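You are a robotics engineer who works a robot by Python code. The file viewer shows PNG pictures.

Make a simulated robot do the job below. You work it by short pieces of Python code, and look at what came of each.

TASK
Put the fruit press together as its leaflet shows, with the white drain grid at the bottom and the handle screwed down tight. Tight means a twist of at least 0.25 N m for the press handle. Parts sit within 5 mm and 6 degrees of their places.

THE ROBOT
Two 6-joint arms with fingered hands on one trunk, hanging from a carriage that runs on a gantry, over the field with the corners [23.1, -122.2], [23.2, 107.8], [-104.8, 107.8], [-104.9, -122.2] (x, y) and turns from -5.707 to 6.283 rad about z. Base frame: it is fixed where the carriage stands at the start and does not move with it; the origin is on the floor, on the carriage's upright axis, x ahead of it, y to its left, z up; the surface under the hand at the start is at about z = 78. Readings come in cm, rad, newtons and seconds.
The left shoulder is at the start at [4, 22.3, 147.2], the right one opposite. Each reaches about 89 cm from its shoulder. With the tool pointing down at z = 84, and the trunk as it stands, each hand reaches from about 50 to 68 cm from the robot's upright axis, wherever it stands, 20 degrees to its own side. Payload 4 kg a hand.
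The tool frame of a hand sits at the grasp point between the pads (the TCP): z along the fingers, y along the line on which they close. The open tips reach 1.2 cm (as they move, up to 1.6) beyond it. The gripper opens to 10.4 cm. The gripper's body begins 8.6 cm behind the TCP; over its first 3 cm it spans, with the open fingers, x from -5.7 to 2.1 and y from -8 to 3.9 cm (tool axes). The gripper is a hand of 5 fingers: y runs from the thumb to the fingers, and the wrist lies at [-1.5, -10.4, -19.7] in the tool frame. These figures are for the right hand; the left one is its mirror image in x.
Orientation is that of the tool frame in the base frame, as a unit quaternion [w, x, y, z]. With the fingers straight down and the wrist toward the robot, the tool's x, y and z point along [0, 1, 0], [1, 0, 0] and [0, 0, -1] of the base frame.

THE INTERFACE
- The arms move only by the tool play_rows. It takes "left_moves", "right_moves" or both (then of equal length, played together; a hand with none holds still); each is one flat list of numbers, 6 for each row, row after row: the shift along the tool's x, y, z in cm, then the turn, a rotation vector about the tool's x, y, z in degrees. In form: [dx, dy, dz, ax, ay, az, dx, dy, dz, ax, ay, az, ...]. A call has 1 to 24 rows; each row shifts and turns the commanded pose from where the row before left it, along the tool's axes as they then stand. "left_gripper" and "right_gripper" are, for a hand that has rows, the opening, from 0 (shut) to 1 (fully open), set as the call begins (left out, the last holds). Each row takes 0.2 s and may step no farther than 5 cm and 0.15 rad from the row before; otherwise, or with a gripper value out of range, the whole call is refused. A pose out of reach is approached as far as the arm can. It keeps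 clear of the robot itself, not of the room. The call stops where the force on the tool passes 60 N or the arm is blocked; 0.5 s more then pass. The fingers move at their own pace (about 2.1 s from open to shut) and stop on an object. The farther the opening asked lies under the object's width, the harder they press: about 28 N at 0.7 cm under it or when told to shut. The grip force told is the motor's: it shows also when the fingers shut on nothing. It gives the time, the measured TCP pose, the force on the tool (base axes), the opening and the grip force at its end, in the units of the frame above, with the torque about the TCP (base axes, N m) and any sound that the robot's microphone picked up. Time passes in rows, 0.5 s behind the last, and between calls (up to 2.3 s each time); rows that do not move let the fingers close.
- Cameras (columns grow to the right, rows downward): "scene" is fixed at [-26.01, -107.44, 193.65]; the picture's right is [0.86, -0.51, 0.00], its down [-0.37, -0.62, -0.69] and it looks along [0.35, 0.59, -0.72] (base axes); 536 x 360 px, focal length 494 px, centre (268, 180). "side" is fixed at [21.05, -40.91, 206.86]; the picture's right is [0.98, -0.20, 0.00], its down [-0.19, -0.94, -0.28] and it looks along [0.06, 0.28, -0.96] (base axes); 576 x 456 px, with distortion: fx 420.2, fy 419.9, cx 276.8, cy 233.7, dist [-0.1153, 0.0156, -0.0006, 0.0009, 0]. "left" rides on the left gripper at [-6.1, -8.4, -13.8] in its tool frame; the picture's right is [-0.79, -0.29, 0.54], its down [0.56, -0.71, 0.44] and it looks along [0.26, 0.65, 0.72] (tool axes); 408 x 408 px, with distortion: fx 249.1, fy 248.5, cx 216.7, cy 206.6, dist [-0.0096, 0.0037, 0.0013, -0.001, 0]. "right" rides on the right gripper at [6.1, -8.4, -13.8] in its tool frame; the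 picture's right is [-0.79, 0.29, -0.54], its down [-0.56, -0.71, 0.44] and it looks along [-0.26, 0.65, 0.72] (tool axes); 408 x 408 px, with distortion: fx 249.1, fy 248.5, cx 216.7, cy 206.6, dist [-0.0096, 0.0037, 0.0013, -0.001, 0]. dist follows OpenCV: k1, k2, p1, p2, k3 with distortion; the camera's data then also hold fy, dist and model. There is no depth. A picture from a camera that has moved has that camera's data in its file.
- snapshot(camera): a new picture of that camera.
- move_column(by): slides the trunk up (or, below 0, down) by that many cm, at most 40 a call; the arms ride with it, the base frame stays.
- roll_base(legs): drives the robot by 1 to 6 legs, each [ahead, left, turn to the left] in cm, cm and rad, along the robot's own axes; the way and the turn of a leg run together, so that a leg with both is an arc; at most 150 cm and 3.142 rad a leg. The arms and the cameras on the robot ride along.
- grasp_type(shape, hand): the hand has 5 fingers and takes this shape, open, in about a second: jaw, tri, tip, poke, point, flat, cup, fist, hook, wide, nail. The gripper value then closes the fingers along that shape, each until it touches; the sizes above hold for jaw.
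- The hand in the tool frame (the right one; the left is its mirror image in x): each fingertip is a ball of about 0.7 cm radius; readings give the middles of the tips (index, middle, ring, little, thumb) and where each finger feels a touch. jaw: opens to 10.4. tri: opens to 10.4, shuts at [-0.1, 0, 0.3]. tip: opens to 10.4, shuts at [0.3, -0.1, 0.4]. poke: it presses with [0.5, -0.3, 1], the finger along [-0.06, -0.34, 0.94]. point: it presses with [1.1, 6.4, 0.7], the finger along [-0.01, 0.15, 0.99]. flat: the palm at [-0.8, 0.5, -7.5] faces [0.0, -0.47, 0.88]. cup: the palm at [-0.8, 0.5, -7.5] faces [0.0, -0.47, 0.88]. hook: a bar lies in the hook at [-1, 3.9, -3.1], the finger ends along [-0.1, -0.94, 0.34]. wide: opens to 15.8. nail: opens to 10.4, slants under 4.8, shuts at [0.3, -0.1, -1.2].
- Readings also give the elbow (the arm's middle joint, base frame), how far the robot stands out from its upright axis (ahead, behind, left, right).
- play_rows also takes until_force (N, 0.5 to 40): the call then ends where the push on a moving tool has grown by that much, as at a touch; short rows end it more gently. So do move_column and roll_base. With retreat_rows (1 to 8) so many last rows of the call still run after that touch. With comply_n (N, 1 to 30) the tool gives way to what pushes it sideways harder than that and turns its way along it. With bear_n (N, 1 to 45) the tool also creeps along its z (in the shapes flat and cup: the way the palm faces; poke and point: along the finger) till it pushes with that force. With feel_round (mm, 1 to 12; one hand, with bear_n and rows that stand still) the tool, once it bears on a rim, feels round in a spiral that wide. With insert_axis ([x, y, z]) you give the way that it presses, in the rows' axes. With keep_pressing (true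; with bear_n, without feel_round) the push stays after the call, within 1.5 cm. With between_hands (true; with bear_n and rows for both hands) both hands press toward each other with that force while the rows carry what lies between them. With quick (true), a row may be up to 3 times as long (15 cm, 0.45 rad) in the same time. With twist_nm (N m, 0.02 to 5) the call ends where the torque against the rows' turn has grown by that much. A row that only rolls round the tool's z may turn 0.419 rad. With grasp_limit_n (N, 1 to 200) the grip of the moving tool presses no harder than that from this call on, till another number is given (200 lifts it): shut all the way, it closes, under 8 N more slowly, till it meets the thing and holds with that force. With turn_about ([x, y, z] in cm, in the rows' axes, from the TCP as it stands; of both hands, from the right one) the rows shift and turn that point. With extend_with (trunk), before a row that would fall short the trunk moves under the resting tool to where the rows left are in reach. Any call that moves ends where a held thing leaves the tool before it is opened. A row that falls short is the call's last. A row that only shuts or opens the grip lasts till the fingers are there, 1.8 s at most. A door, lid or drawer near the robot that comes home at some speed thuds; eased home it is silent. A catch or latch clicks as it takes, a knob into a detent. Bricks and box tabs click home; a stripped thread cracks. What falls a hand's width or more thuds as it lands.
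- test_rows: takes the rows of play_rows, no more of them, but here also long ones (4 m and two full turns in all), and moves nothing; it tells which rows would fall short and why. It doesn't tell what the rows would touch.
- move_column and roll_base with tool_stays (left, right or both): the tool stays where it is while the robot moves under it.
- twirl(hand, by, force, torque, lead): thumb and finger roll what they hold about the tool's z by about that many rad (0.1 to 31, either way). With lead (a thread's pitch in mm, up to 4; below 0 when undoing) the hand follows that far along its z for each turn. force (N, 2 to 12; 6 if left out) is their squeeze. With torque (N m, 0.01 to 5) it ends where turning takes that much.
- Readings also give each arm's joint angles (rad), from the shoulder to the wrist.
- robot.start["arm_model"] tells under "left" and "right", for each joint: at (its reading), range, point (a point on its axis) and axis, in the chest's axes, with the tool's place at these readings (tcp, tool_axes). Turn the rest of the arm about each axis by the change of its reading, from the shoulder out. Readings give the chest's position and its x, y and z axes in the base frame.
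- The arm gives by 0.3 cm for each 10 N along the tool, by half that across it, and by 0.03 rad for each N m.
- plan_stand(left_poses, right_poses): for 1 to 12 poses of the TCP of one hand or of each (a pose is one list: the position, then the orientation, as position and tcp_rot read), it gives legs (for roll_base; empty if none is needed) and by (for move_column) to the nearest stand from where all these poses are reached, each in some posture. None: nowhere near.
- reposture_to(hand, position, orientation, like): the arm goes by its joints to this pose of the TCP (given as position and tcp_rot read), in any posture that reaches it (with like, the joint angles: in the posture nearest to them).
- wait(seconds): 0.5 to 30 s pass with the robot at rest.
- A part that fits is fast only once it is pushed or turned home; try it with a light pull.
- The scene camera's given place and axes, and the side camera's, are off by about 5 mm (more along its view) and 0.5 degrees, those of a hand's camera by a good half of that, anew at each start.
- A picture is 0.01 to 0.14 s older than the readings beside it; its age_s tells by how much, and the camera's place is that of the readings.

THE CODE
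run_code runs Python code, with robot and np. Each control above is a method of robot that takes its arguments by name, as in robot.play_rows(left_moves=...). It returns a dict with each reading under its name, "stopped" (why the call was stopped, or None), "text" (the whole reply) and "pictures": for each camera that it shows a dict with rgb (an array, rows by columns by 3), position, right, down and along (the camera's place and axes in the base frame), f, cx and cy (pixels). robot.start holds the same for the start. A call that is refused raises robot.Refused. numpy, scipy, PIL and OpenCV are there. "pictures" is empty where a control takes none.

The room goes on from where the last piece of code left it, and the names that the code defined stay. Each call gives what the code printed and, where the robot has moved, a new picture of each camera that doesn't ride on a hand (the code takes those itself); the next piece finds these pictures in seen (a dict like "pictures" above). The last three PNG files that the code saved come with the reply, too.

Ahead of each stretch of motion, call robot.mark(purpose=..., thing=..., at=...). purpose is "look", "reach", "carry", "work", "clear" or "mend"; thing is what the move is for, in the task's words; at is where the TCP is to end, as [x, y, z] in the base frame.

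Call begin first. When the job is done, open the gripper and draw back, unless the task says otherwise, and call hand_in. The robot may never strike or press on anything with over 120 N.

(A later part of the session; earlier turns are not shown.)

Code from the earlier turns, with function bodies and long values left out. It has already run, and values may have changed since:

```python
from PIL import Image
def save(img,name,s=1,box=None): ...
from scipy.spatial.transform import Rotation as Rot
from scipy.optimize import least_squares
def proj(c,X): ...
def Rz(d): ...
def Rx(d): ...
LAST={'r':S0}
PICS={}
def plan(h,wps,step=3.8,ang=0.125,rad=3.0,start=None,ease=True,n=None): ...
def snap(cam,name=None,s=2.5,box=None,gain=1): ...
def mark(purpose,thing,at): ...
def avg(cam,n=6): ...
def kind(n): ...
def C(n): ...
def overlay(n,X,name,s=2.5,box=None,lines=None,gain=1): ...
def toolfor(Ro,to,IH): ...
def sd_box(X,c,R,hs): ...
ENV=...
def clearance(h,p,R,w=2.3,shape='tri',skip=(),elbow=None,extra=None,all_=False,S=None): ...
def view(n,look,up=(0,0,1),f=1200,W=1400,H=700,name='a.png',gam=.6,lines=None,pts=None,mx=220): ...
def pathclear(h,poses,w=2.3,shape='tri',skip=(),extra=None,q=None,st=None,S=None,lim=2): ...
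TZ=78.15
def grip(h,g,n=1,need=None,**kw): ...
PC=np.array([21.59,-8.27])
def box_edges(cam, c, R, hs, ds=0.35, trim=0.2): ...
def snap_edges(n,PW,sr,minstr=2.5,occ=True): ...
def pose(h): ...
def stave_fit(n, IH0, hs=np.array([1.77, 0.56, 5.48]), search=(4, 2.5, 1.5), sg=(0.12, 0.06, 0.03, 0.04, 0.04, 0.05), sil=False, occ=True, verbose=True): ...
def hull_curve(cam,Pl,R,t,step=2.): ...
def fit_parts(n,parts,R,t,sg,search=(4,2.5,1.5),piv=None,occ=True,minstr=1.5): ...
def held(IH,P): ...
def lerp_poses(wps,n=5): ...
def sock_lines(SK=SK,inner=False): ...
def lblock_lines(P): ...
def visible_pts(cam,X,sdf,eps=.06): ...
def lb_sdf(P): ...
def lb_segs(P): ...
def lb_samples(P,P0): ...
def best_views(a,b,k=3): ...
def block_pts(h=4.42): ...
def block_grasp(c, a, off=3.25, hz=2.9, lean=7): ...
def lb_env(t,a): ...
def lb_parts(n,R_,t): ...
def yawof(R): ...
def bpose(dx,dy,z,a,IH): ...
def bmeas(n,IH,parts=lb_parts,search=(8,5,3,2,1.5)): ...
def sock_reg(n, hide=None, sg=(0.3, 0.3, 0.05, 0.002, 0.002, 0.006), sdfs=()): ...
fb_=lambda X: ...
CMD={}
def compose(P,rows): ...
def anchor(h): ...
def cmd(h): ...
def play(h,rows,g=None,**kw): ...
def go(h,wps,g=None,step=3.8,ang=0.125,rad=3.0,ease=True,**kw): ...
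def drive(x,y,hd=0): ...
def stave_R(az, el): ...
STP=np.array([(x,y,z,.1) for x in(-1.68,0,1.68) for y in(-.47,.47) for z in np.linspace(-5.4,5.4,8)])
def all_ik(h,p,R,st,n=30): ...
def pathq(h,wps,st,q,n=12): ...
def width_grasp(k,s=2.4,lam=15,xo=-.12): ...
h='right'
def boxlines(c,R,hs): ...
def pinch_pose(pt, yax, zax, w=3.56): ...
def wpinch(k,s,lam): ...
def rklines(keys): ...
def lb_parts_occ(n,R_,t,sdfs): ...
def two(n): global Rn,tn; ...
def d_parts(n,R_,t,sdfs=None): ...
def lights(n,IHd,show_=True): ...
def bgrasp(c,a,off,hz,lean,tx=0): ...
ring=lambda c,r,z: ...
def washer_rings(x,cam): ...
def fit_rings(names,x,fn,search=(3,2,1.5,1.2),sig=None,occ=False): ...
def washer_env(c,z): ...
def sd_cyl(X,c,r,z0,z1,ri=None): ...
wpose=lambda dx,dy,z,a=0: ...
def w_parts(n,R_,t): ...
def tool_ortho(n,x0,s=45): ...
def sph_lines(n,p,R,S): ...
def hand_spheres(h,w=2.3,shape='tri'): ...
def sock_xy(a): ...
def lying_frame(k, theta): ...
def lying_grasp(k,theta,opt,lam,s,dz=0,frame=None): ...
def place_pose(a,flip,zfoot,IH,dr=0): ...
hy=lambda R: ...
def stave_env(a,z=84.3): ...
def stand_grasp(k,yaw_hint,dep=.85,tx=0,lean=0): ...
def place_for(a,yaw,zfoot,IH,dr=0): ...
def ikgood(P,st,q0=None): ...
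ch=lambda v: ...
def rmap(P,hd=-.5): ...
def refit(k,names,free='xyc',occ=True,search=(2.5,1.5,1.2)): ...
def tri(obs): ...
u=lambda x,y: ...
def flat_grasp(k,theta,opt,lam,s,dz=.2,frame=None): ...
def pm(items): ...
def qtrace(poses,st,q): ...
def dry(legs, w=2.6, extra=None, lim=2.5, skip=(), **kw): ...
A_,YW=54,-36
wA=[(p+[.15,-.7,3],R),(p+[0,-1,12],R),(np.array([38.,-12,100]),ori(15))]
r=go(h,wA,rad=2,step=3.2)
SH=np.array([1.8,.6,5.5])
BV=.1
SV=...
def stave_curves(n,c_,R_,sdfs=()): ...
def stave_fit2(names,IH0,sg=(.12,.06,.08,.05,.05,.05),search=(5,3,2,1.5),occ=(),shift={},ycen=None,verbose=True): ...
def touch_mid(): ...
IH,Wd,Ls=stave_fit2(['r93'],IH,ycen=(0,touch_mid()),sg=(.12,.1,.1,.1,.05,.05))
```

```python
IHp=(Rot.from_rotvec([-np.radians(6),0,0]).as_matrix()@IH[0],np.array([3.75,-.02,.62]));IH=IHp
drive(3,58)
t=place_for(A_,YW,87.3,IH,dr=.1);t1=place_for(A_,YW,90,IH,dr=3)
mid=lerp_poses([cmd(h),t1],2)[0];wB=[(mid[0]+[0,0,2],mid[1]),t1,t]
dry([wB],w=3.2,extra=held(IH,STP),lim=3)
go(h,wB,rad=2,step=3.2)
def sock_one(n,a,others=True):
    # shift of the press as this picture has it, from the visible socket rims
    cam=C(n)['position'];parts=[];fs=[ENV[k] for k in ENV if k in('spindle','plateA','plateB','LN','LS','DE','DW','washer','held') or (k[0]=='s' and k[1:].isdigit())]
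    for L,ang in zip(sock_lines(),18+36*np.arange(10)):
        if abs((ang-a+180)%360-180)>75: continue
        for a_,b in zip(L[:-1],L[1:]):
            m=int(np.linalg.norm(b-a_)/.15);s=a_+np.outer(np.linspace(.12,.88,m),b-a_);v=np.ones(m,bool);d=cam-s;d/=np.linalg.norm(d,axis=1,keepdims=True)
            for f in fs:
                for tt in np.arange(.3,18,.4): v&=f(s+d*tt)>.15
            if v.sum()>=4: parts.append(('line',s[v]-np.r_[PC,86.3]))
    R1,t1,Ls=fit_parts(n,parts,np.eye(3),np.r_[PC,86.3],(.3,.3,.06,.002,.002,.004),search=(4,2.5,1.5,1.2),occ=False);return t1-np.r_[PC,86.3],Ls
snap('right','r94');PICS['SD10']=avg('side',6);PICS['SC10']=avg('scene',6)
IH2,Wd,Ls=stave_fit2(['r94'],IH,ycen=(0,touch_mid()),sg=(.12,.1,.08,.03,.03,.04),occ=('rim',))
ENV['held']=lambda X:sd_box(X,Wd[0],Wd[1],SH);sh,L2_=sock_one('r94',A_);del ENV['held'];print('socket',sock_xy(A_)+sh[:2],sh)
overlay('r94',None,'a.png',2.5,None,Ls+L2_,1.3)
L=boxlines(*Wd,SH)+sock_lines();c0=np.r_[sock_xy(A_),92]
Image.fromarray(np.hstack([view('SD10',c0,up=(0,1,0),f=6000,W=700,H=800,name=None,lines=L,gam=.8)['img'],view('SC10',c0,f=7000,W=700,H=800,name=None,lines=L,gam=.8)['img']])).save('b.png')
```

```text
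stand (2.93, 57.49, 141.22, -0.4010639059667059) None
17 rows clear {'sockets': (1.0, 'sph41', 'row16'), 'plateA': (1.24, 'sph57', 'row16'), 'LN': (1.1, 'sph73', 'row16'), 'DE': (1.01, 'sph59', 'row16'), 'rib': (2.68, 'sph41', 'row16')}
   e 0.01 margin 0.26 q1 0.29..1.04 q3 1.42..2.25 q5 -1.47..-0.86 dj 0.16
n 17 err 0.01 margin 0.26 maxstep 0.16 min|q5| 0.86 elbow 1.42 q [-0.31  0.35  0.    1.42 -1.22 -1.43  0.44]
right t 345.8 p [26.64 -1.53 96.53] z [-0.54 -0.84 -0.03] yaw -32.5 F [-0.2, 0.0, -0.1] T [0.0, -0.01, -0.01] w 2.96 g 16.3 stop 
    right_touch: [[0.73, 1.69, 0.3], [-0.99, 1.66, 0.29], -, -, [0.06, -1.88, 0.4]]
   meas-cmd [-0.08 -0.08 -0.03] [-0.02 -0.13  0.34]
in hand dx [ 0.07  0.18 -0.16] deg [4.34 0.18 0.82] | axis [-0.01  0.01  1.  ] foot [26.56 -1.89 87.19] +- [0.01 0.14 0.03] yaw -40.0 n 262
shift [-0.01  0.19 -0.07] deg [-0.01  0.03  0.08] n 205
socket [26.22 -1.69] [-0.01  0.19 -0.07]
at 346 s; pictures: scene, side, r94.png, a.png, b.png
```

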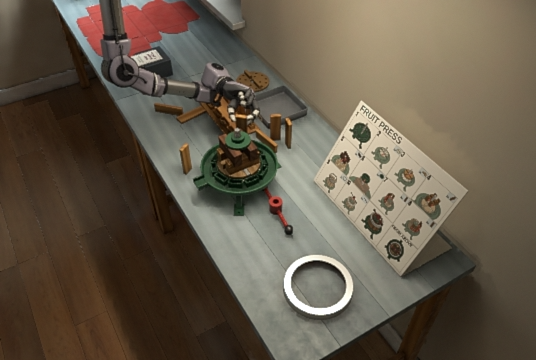

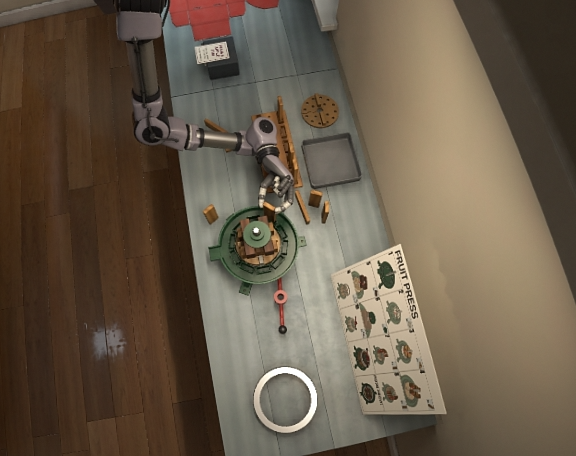

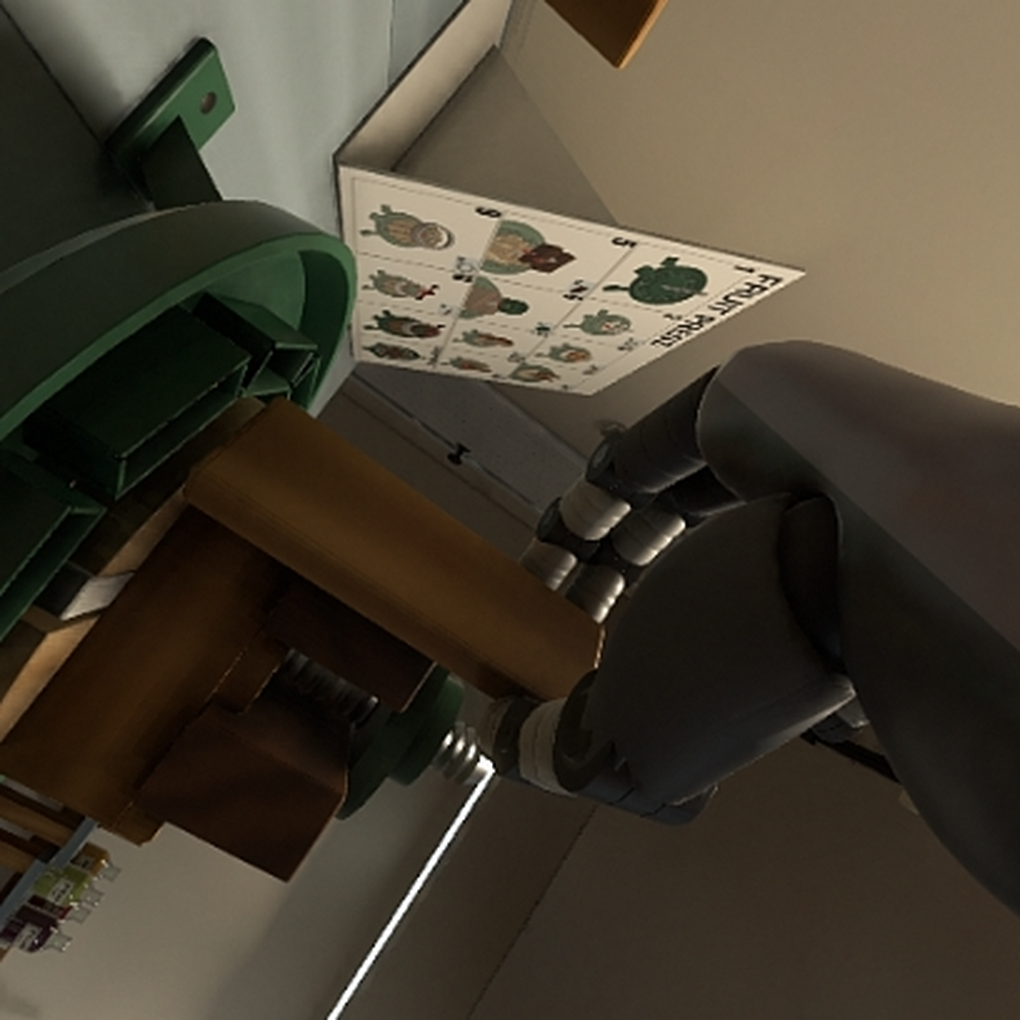

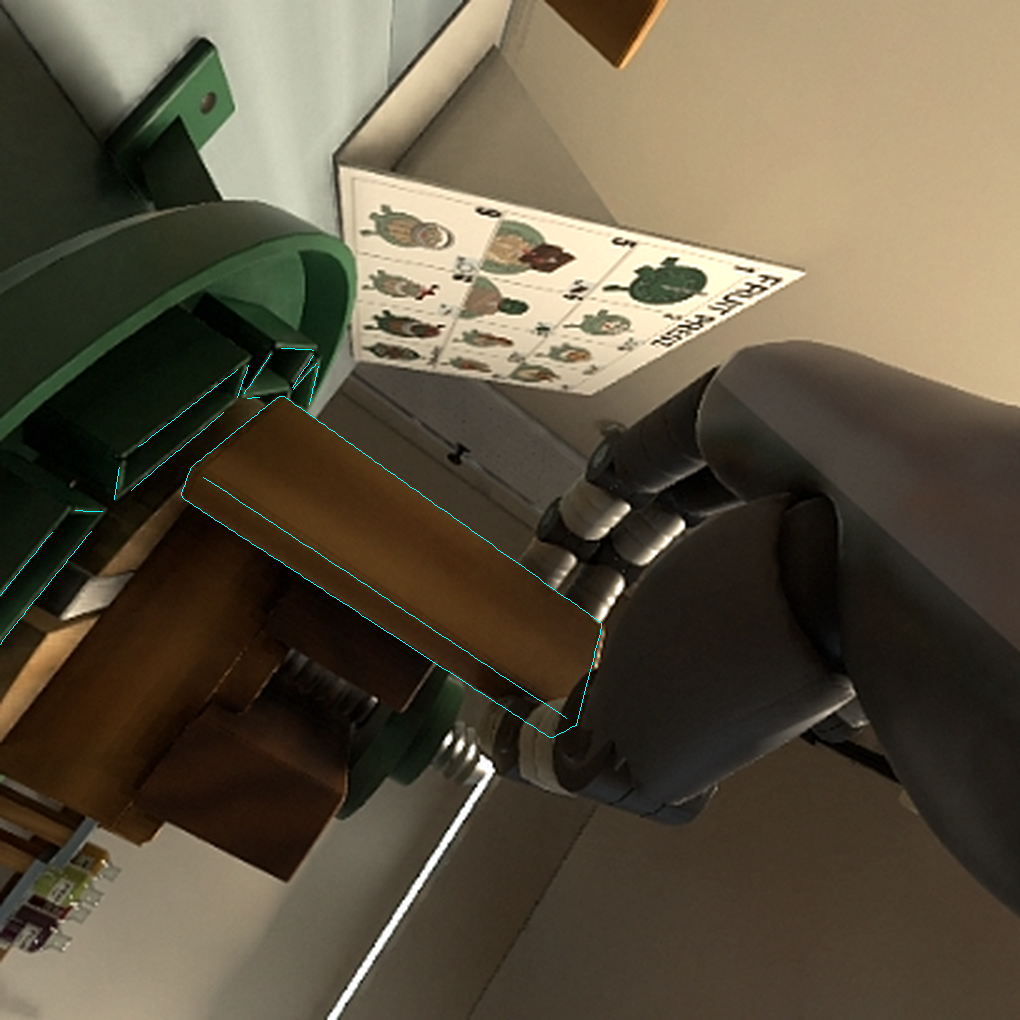

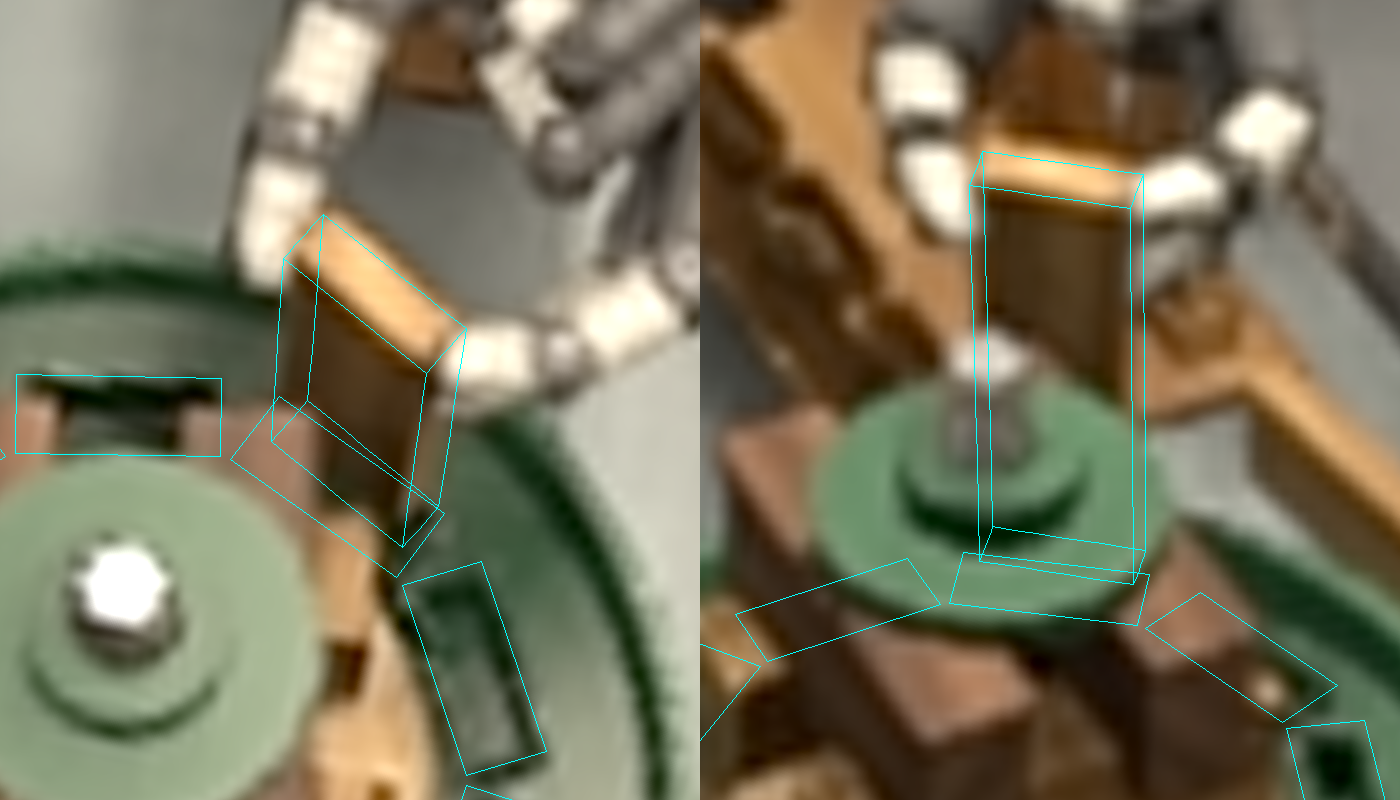

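```python
def press_shift(n):
    # shift of the press in a fixed camera, from the washer and the spindle's tip
    cam=C(n)['position'];parts=[('line',r_-[0,0,TZ]) for r_ in [ring([0,0],3.8,TZ+.92),ring([0,0],2.0,TZ+2.35)]]
    R1,t1,Ls=fit_parts(n,parts,np.eye(3),np.r_[PC,94.91],(.3,.3,.02,.002,.002,.002),search=(1.5,1.2,1.),occ=False);return t1-np.r_[PC,94.91]
for n in('SD10','SC10'): print(n,'washer',press_shift(n),'sockets',sock_reg(n,sdfs=[ENV[k] for k in('LN','LS','DE','DW','washer')])[0])
OCC=('rim','spindle','LN','LS','DE','DW','washer','plateA','plateB')
for names in(['r94','SD10'],['r94','SC10'],['r94','SD10','SC10']):
    IH2,Wd,Ls=stave_fit2(names,IH,ycen=(0,touch_mid()),sg=(.12,.1,.15,.06,.03,.04),occ=OCC);print(IH2[1])
```

```text
shift [0.1  0.16 0.  ] deg [-0.  0. -0.] n 101
shift [-0.09 -0.46  0.01] deg [0.03 0.   0.25] n 434
SD10 washer [0.1  0.16 0.  ] sockets [-0.09 -0.46  0.01]
shift [0.1  0.13 0.  ] deg [ 0.01 -0.    0.  ] n 109
shift [0.44 0.11 0.01] deg [0.01 0.03 0.01] n 332
SC10 washer [0.1  0.13 0.  ] sockets [0.44 0.11 0.01]
in hand dx [ 0.04  0.13 -0.27] deg [5.8  0.18 0.74] | axis [-0.01  0.01  1.  ] foot [26.56 -1.77 87.22] +- [0.01 0.11 0.02] yaw -41.5 n 380
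[3.79 0.13 0.34]
in hand dx [-0.    0.11 -0.29] deg [6.83 1.27 0.13] | axis [-0.01 -0.01  1.  ] foot [26.57 -1.53 87.27] +- [0.01 0.13 0.03] yaw -42.5 n 356
[3.75 0.07 0.24]
in hand dx [ 0.03  0.12 -0.28] deg [6.03 0.29 0.68] | axis [-0.01  0.01  1.  ] foot [26.56 -1.73 87.23] +- [0.01 0.11 0.02] yaw -41.7 n 478
[3.78 0.12 0.32]
at 346 s; pictures: none, as the robot has not moved
```

```python
IH=IH2
def spose(xy,a,zf,IH):
    cur=yawof(pose(h)[1]@IH[0]);a=(a+90-cur+90)%180-90+cur;return toolfor(Rz(a),np.r_[xy[:2],zf+5.5],IH)
def foot(IH):
    p,R=pose(h);Rs=R@IH[0];return p+R@IH[1]-5.5*Rs[:,2],Rs
xy=np.array([26.22,-1.74])
r=go(h,[spose(xy,A_,86.65,IH)],step=.4,ang=.04,ease=False)
ft,Rs=foot(IH);print('foot',ft,'err',ft[:2]-xy,'yaw %.1f'%yawof(Rs),Rs[:,2])
snap('right','r95');I3,Wd,Ls=stave_fit2(['r95'],IH,sg=(.03,.03,.03,.01,.01,.01),occ=OCC,search=(2,1.5))
ENV['held']=lambda X:sd_box(X,Wd[0],Wd[1],SH);sh,L2_=sock_one('r95',A_);del ENV['held'];print('socket',sock_xy(A_)+sh[:2],sh)
overlay('r95',None,'a.png',6,(0,110,160,260),Ls+L2_,2.2);save(np.clip(PICS['r95']['rgb']*2.5,0,255),'b.png',6,(0,110,160,260))
```

```text
n 3 err 0.00 margin 0.61 maxstep 0.03 min|q5| 1.34 elbow 1.43 q [-0.39  0.36  0.    1.44 -1.26 -1.34  0.48]
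right t 346.9 p [26.44 -1.51 95.95] z [-0.45 -0.89 -0.02] yaw -27.0 F [-0.1, -0.1, -1.1] T [0.01, 0.01, -0.01] w 2.96 g 16.8 stop 
    right_touch: [[0.81, 1.69, 0.33], [-0.96, 1.67, 0.33], -, -, [0.03, -1.92, 0.4]]
   meas-cmd [0.06 0.06 0.01] [-0.03 -0.14 -0.19]
foot [26.3  -1.69 86.66] err [0.08 0.05] yaw -36.2 [-0.  0.  1.]
in hand dx [ 0.   -0.    0.01] deg [-0.04  0.28 -0.05] | axis [-0. -0.  1.] foot [26.31 -1.65 86.66] +- [0.01 0.07 0.02] yaw -36.2 n 232
shift [ 0.05  0.05 -0.09] deg [-0.01  0.06 -0.02] n 158
socket [26.28 -1.83] [ 0.05  0.05 -0.09]
at 347 s; pictures: scene, side, r95.png, a.png, b.png
```

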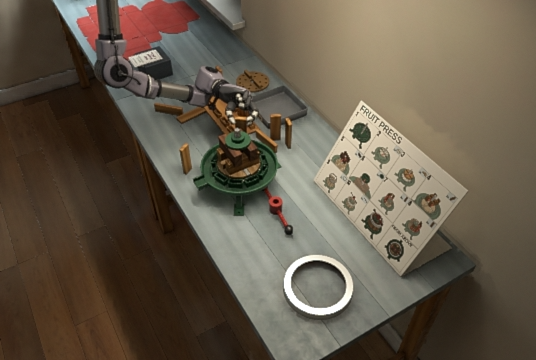

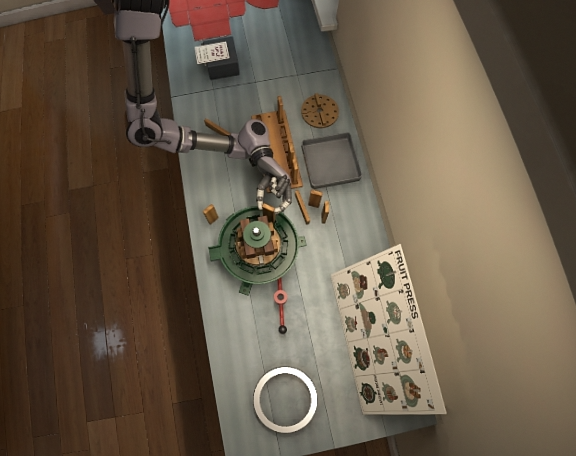

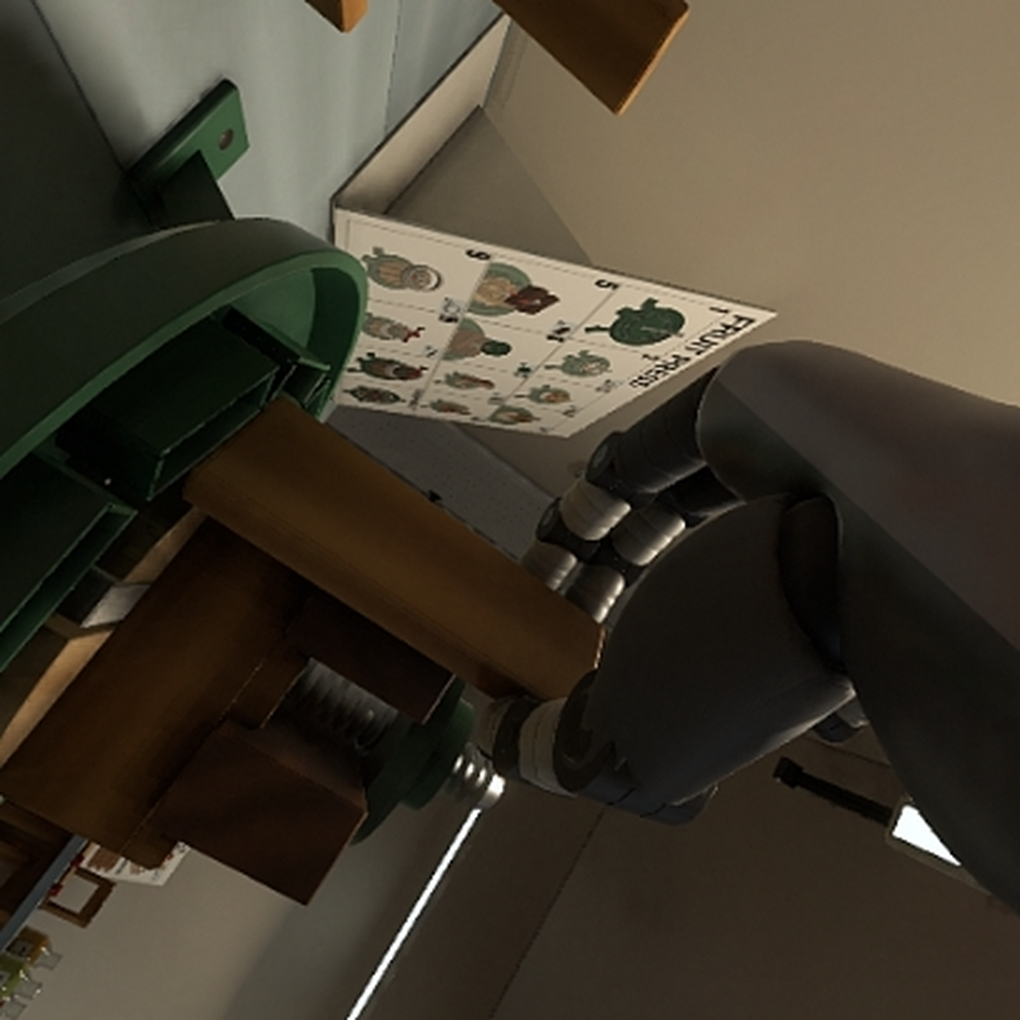

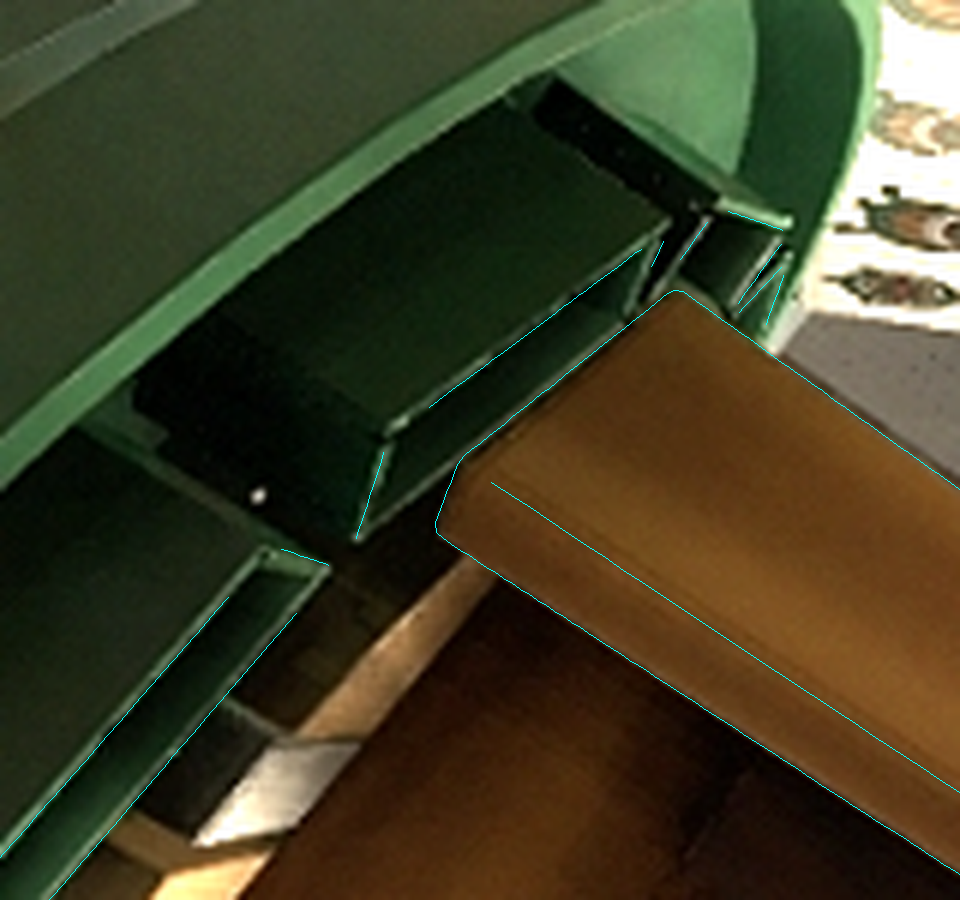

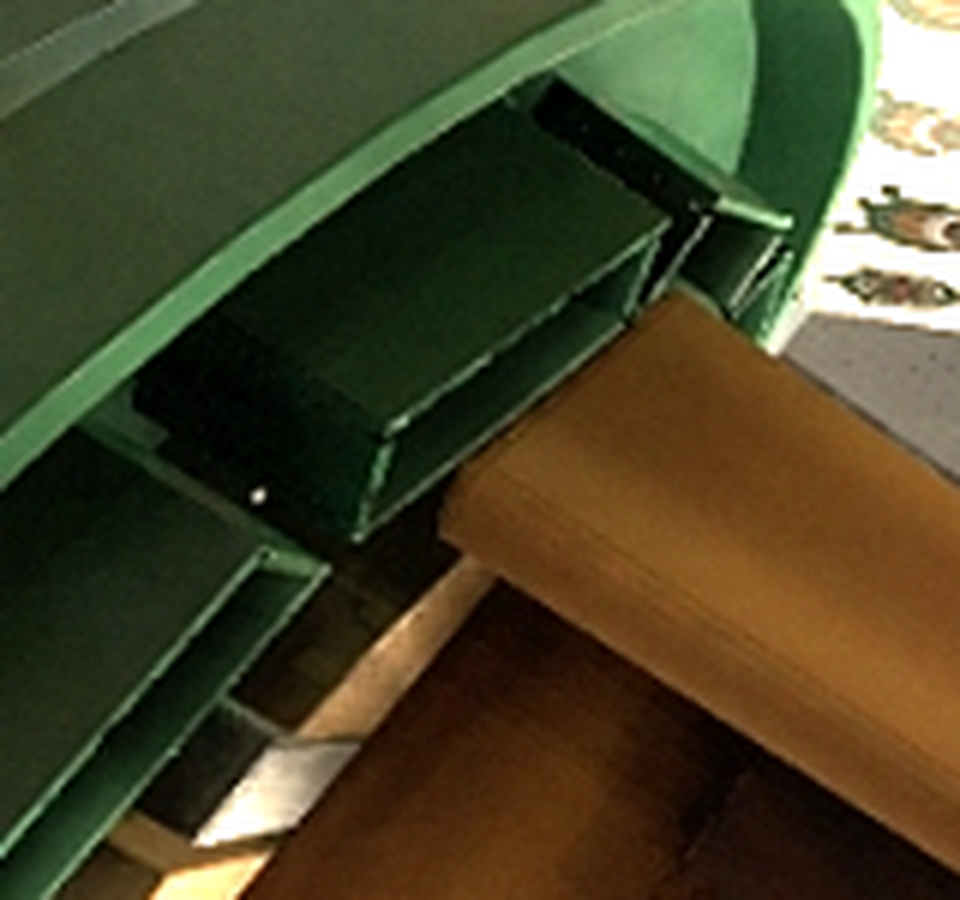

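```python
xy=np.array([26.24,-1.80])
r=go(h,[spose(xy,A_,86.4,IH),spose(xy,A_,83.9,IH)],step=.35,rad=0,ease=False,until_force=3)
ft,Rs=foot(IH);print('foot',ft,'err',ft[:2]-xy,'yaw %.1f'%yawof(Rs),Rs[:,2])
snap('right','r96');I3,Wd,Ls=stave_fit2(['r96'],IH,sg=(.1,.05,.05,.05,.05,.03),occ=OCC+('sockets',),search=(3,2,1.5));overlay('r96',None,'a.png',2.5,None,Ls,1.8)
```

```text
n 8 err 0.00 margin 0.67 maxstep 0.02 min|q5| 1.31 elbow 1.33 q [-0.35  0.34  0.    1.33 -1.3  -1.31  0.56]
right t 349.3 p [26.48 -1.7  93.36] z [-0.46 -0.89 -0.03] yaw -27.1 F [0.1, -0.4, 0.9] T [-0.02, -0.04, 0.0] w 2.95 g 16.2 stop stopped in row 8 (right hand): the force on the tool changed by as muc
    right_touch: [[0.76, 1.69, 0.27], [-0.99, 1.69, 0.3], -, -, [0.0, -1.94, 0.38]]
foot [26.35 -1.86 84.07] err [ 0.11 -0.06] yaw -36.3 [-0. -0.  1.]
in hand dx [ 0.01 -0.02  0.02] deg [ 1.84 -0.26 -0.02] | axis [0.   0.01 1.  ] foot [26.29 -1.92 84.06] +- [0.02 0.22 0.06] yaw -38.1 n 163
at 349 s; pictures: scene, side, r96.png, a.png
```

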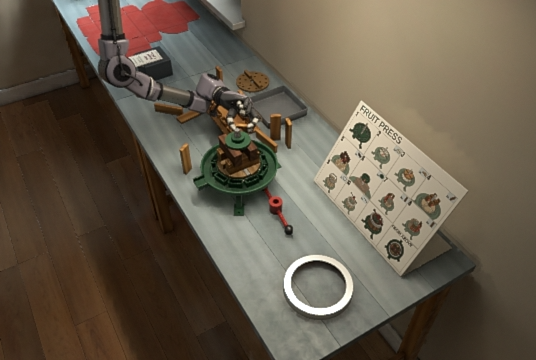

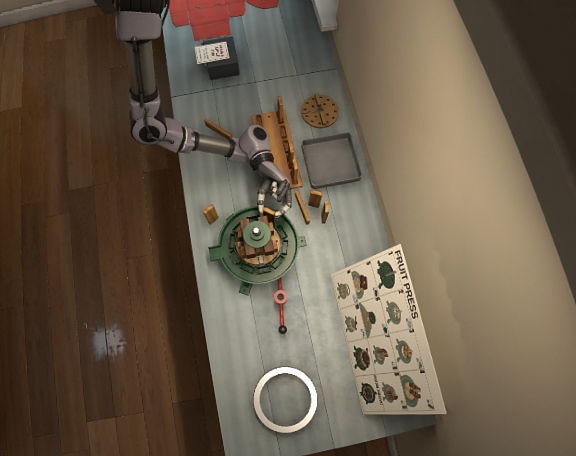

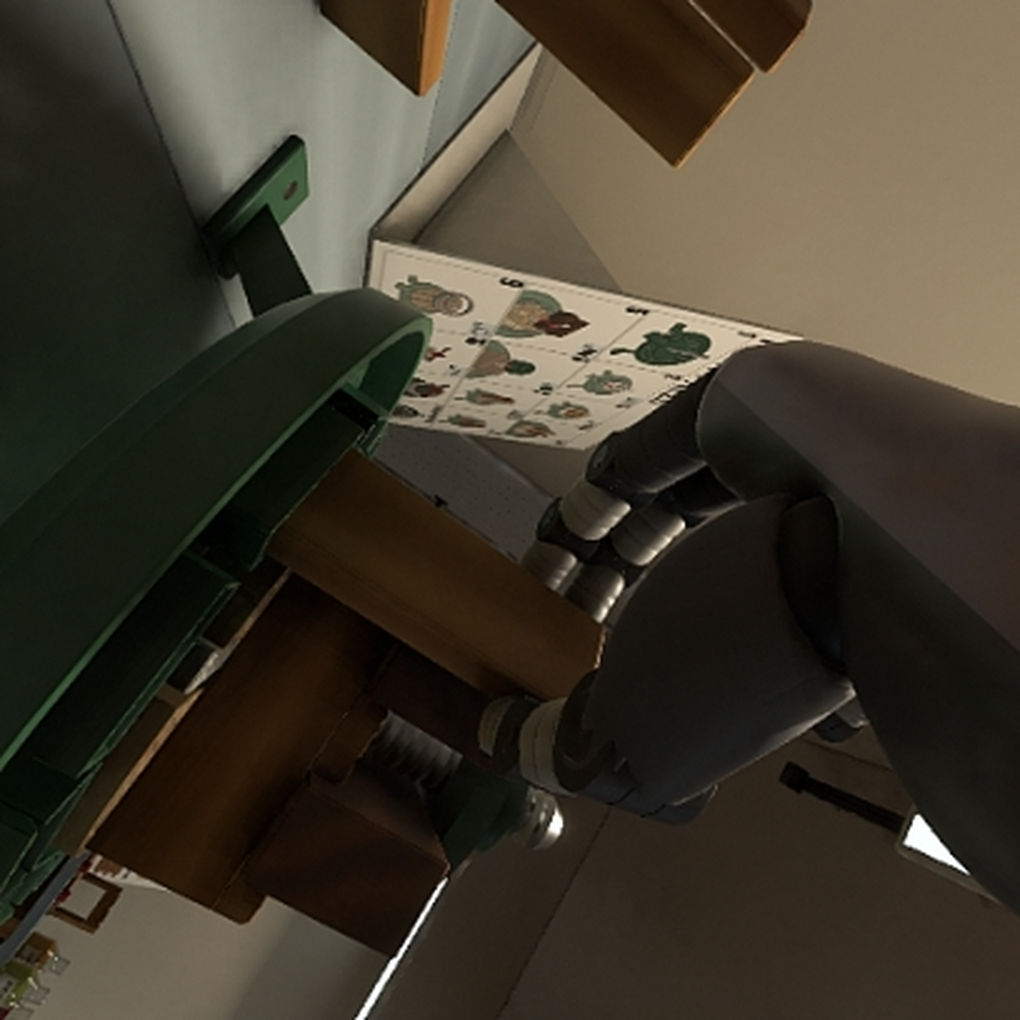

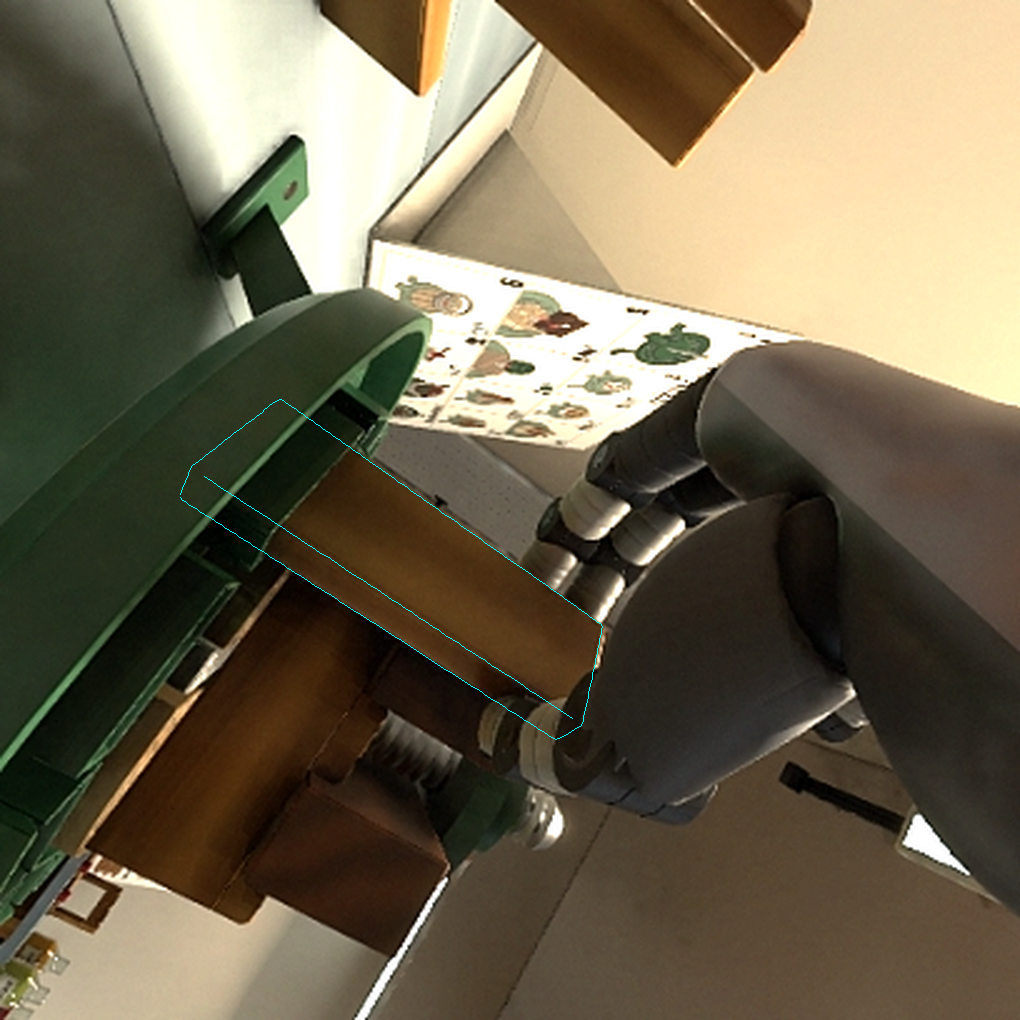

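```python
def stave_env(a,z=84.07): return lambda X:sd_box(X,np.r_[sock_xy(a),z+5.5],Rz(a+90),SH)
ENV['s54']=stave_env(54)
p,R=cmd(h);g,I_=lying_grasp('E2',313.5,'B',38,4.2,.55);pre=(g[0]-g[1][:,2]*2.5+[0,0,3.5],g[1])
w0=(p-R[:,2]*3+[0,0,1.5],R);mid=lerp_poses([w0,pre],2)[0]
wA=[w0,(mid[0]+[-1,0,5],mid[1]),(pre[0]+[0,-1,3],g[1]),pre]
dry([wA,[g]],w=4.7,lim=3)
```

```text
22 rows clear {'s54': (0.72, 'sph20', 'row0')}
   e 0.01 margin 0.10 q1 0.24..1.07 q3 1.38..2.41 q5 -1.38..-0.71 dj 0.25
2 rows clear {'E2': (1.57, 'sph20', 'row1'), 'table': (0.99, 'sph4', 'row1'), 'F2': (0.44, 'sph20', 'row1')}
   e 0.00 margin 0.58 q1 0.52..0.59 q3 1.76..1.85 q5 -1.18..-1.15 dj 0.09
at 349 s; pictures: none, as the robot has not moved
```

```python
m1=lerp_poses([w0,pre],5)[1]
wA=[w0,(np.array([33.,15,98]),m1[1])]
wB=[(pre[0]+[0,-1.5,3],g[1]),pre]
t=place_for(18,18,87.2,I_);t1=place_for(18,18,89.5,I_,dr=3.5)
lift=(g[0]+[0,0,9],g[1]);mid=lerp_poses([lift,t1],2)[0]
dry([wA,('drive',-13,53),wB,[g]],w=4.,lim=3)
CMDs=dict(CMD['right']);
def dry2(P,st,L,w,extra,lim=3,q=None,skip=(),**kw):
    st=(*st[:2],141.15,-.5);q=ikgood(P,st)[1] if q is None else q
    rows,poses=plan(h,L,start=P,**{**dict(rad=2),**kw});print(len(rows),'rows',end=' ');pathclear(h,poses,w=w,extra=extra,lim=lim,q=q,st=st,skip=skip);return qtrace(poses,st,q)
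dry2(g,(-13,53),[lift,(mid[0]+[2,0,9],mid[1]),(t1[0]+[0,1,5],t1[1]),t1,t],.5,held(I_,STP),skip=('E2',))
for s,tx in[(4.2,0),(4.5,0),(4.2,8),(4.5,8),(4.2,-8)]:
    g_,J_=lying_grasp('E2',313.5,'B',38,s,.55);R_=g_[1]@Rx(tx);g_=(g_[0],R_);c_,Rs_=lying_frame('E2',313.5);J_=(R_.T@Rs_,R_.T@(c_-g_[0]))
    print(s,tx,clearance(h,*g_,w=2.4,all_=1.2,skip=('E2',)),[clearance(h,*place_for(18,18,zf,J_),w=w_,all_=1.) for zf in(85.3,84.1) for w_ in(.5,2.)])
```

```text
10 rows clear {'s54': (0.43, 'sph20', 'row0')}
   e 0.00 margin 0.35 q1 0.16..0.31 q3 1.38..2.17 q5 -1.55..-1.28 dj 0.14
drive {} -> [17.1 10.5 98. ]
14 rows clear {}
   e 0.00 margin 0.28 q1 0.19..0.50 q3 1.68..2.23 q5 -1.62..-1.42 dj 0.16
2 rows clear {'E2': (1.22, 'sph20', 'row1'), 'table': (0.99, 'sph4', 'row1'), 'F2': (0.44, 'sph20', 'row1')}
   e 0.00 margin 0.58 q1 0.27..0.31 q3 1.49..1.59 q5 -1.42..-1.40 dj 0.10
19 rows clear {'table': (2.09, 'sph48', 'row0'), 'F2': (0.95, 'sph56', 'row0'), 's54': (1.15, 'sph81', 'row18'), 'rim': (2.88, 'sph73', 'row17'), 'sockets': (0.9, 'sph41', 'row18'), 'plateA': (1.03, 'sph65', 'row18'), 'LN': (1.19, 'sph81', 'row18'), 'DE': (2.41, 'sph20', 'row18'), 'washer': (2.56, 'sph20', 'row18')}
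   e 0.00 margin 0.29 q1 0.29..0.92 q3 1.59..2.22 q5 -1.45..-0.58 dj 0.16
4.2 0 {'table': (0.99, 4), 'F2': (0.52, 20)} [{'DE': (0.99, 21), 's54': (0.47, 21)}, {'DE': (0.45, 21), 's54': (0.9, 21)}, {'DE': (0.02, 22), 's54': (0.13, 21)}, {'DE': (-0.04, 21), 'washer': (0.99, 22), 's54': (0.46, 22)}]
4.5 0 {'table': (0.99, 4), 'F2': (0.46, 20)} [{'s54': (0.68, 21)}, {'DE': (0.68, 21)}, {'DE': (0.32, 22), 's54': (0.13, 21)}, {'DE': (-0.02, 21), 's54': (0.65, 21)}]
4.2 8 {'table': (0.78, 4), 'F2': (0.68, 20)} [{'s54': (0.4, 21)}, {'DE': (0.67, 21), 's54': (0.76, 21)}, {'DE': (0.34, 22), 's54': (-0.1, 21)}, {'DE': (0.08, 21), 's54': (0.29, 22)}]
4.5 8 {'table': (0.78, 4), 'F2': (0.66, 20)} [{'s54': (0.65, 21)}, {'DE': (0.91, 21), 's54': (0.97, 21)}, {'DE': (0.62, 22), 's54': (-0.09, 21)}, {'DE': (0.14, 21), 's54': (0.36, 21)}]
4.2 -8 {'F2': (0.39, 20)} [{'DE': (0.83, 21), 's54': (0.59, 21)}, {'DE': (0.25, 21), 'washer': (0.8, 22)}, {'DE': (-0.24, 22), 'washer': (0.74, 22), 's54': (0.37, 21)}, {'DE': (-0.28, 22), 'washer': (0.36, 22), 's54': (0.81, 22)}]
at 349 s; pictures: none, as the robot has not moved
```

```python
def edge_grasp(k,theta,opt,lam,s,dz,tx=0,frame=None):
    c_,Rs_=frame or lying_frame(k,theta);g_,_=lying_grasp(k,theta,opt,lam,s,dz,frame=(c_,Rs_));pt=g_[0]+g_[1]@[-.05,-.08,.38];R_=g_[1]@Rx(tx);g_=(pt-R_@[-.05,-.08,.38],R_)
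    return g_,(R_.T@Rs_,R_.T@(c_-g_[0]))
g,I_=edge_grasp('E2',313.5,'B',38,4.3,.55,4);pre=(g[0]-g[1][:,2]*2.+[0,0,3.],g[1]);wB=[(pre[0]+[0,-1.5,3],g[1]),pre]
rows,poses=plan(h,wA,start=cmd(h),rad=2)
mark('clear','stave',w0[0]);grip(h,.46,1);snap('right','r97');play(h,rows[:3])
mark('reach','stave',g[0]);play(h,rows[3:]);drive(-13,53)
go(h,wB,g=.25,rad=2)
snap('right','r98');f_=refit('E2',['r98'],occ=False,search=(4,2.5,1.5,1.2));f2=refit('F2',['r98'],occ=False,search=(4,2.5,1.5,1.2));overlay('r98',None,'a.png',2.5,None,boxlines(*f_)+boxlines(*f2),1.3)
```

```text
right t 350.9 p [26.47 -1.69 93.34] z [-0.46 -0.89 -0.03] yaw -27.1 F [0.5, -0.2, 0.2] T [-0.02, -0.01, -0.01] w 4.74 g 0.0 stop 
   meas-cmd [-0.01  0.01 -0.02] [ 0.05  0.03 -0.  ]
right t 351.9 p [29.14  4.19 95.68] z [-0.4  -0.89 -0.2 ] yaw -22.2 F [0.1, -0.3, -0.4] T [0.02, -0.02, 0.0] w 4.74 g 0.0 stop 
   meas-cmd [ 0.09 -0.05  0.04] [-0.14  0.49  0.52]
right t 353.7 p [32.93 14.98 97.89] z [-0.3  -0.63 -0.71] yaw 0.1 F [0.2, 0.2, -0.1] T [-0.01, -0.01, 0.0] w 4.74 g 0.1 stop 
   meas-cmd [-0.08 -0.02 -0.1 ] [-0.36 -0.03  0.07]
stand (-12.89, 52.86, 141.19, -0.5156480934199318) None
n 14 err 0.00 margin 0.31 maxstep 0.16 min|q5| 1.51 elbow 1.64 q [-0.07  0.3   0.    1.64  1.15 -1.52 -0.57]
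right t 358.7 p [19.68 31.85 85.53] z [-0.48  0.39 -0.79] yaw 46.3 F [-0.2, 0.3, 1.3] T [0.0, 0.01, -0.01] w 2.69 g 0.1 stop 
   meas-cmd [-0.02  0.03  0.13] [-0.11  0.06  0.36]
E2 [15.58 35.81 79.95] 133.5 -> c [15.67 35.57 79.95] yaw 134.1 size [10.94  1.11  3.52] n 88 med 0.08
F2 [21.92 29.99 78.73] 9.2 -> c [21.98 30.04 78.73] yaw 11.1 size [10.94  3.52  1.11] n 45 med 0.34
at 359 s; pictures: scene, side, r97.png, r98.png, a.png
```

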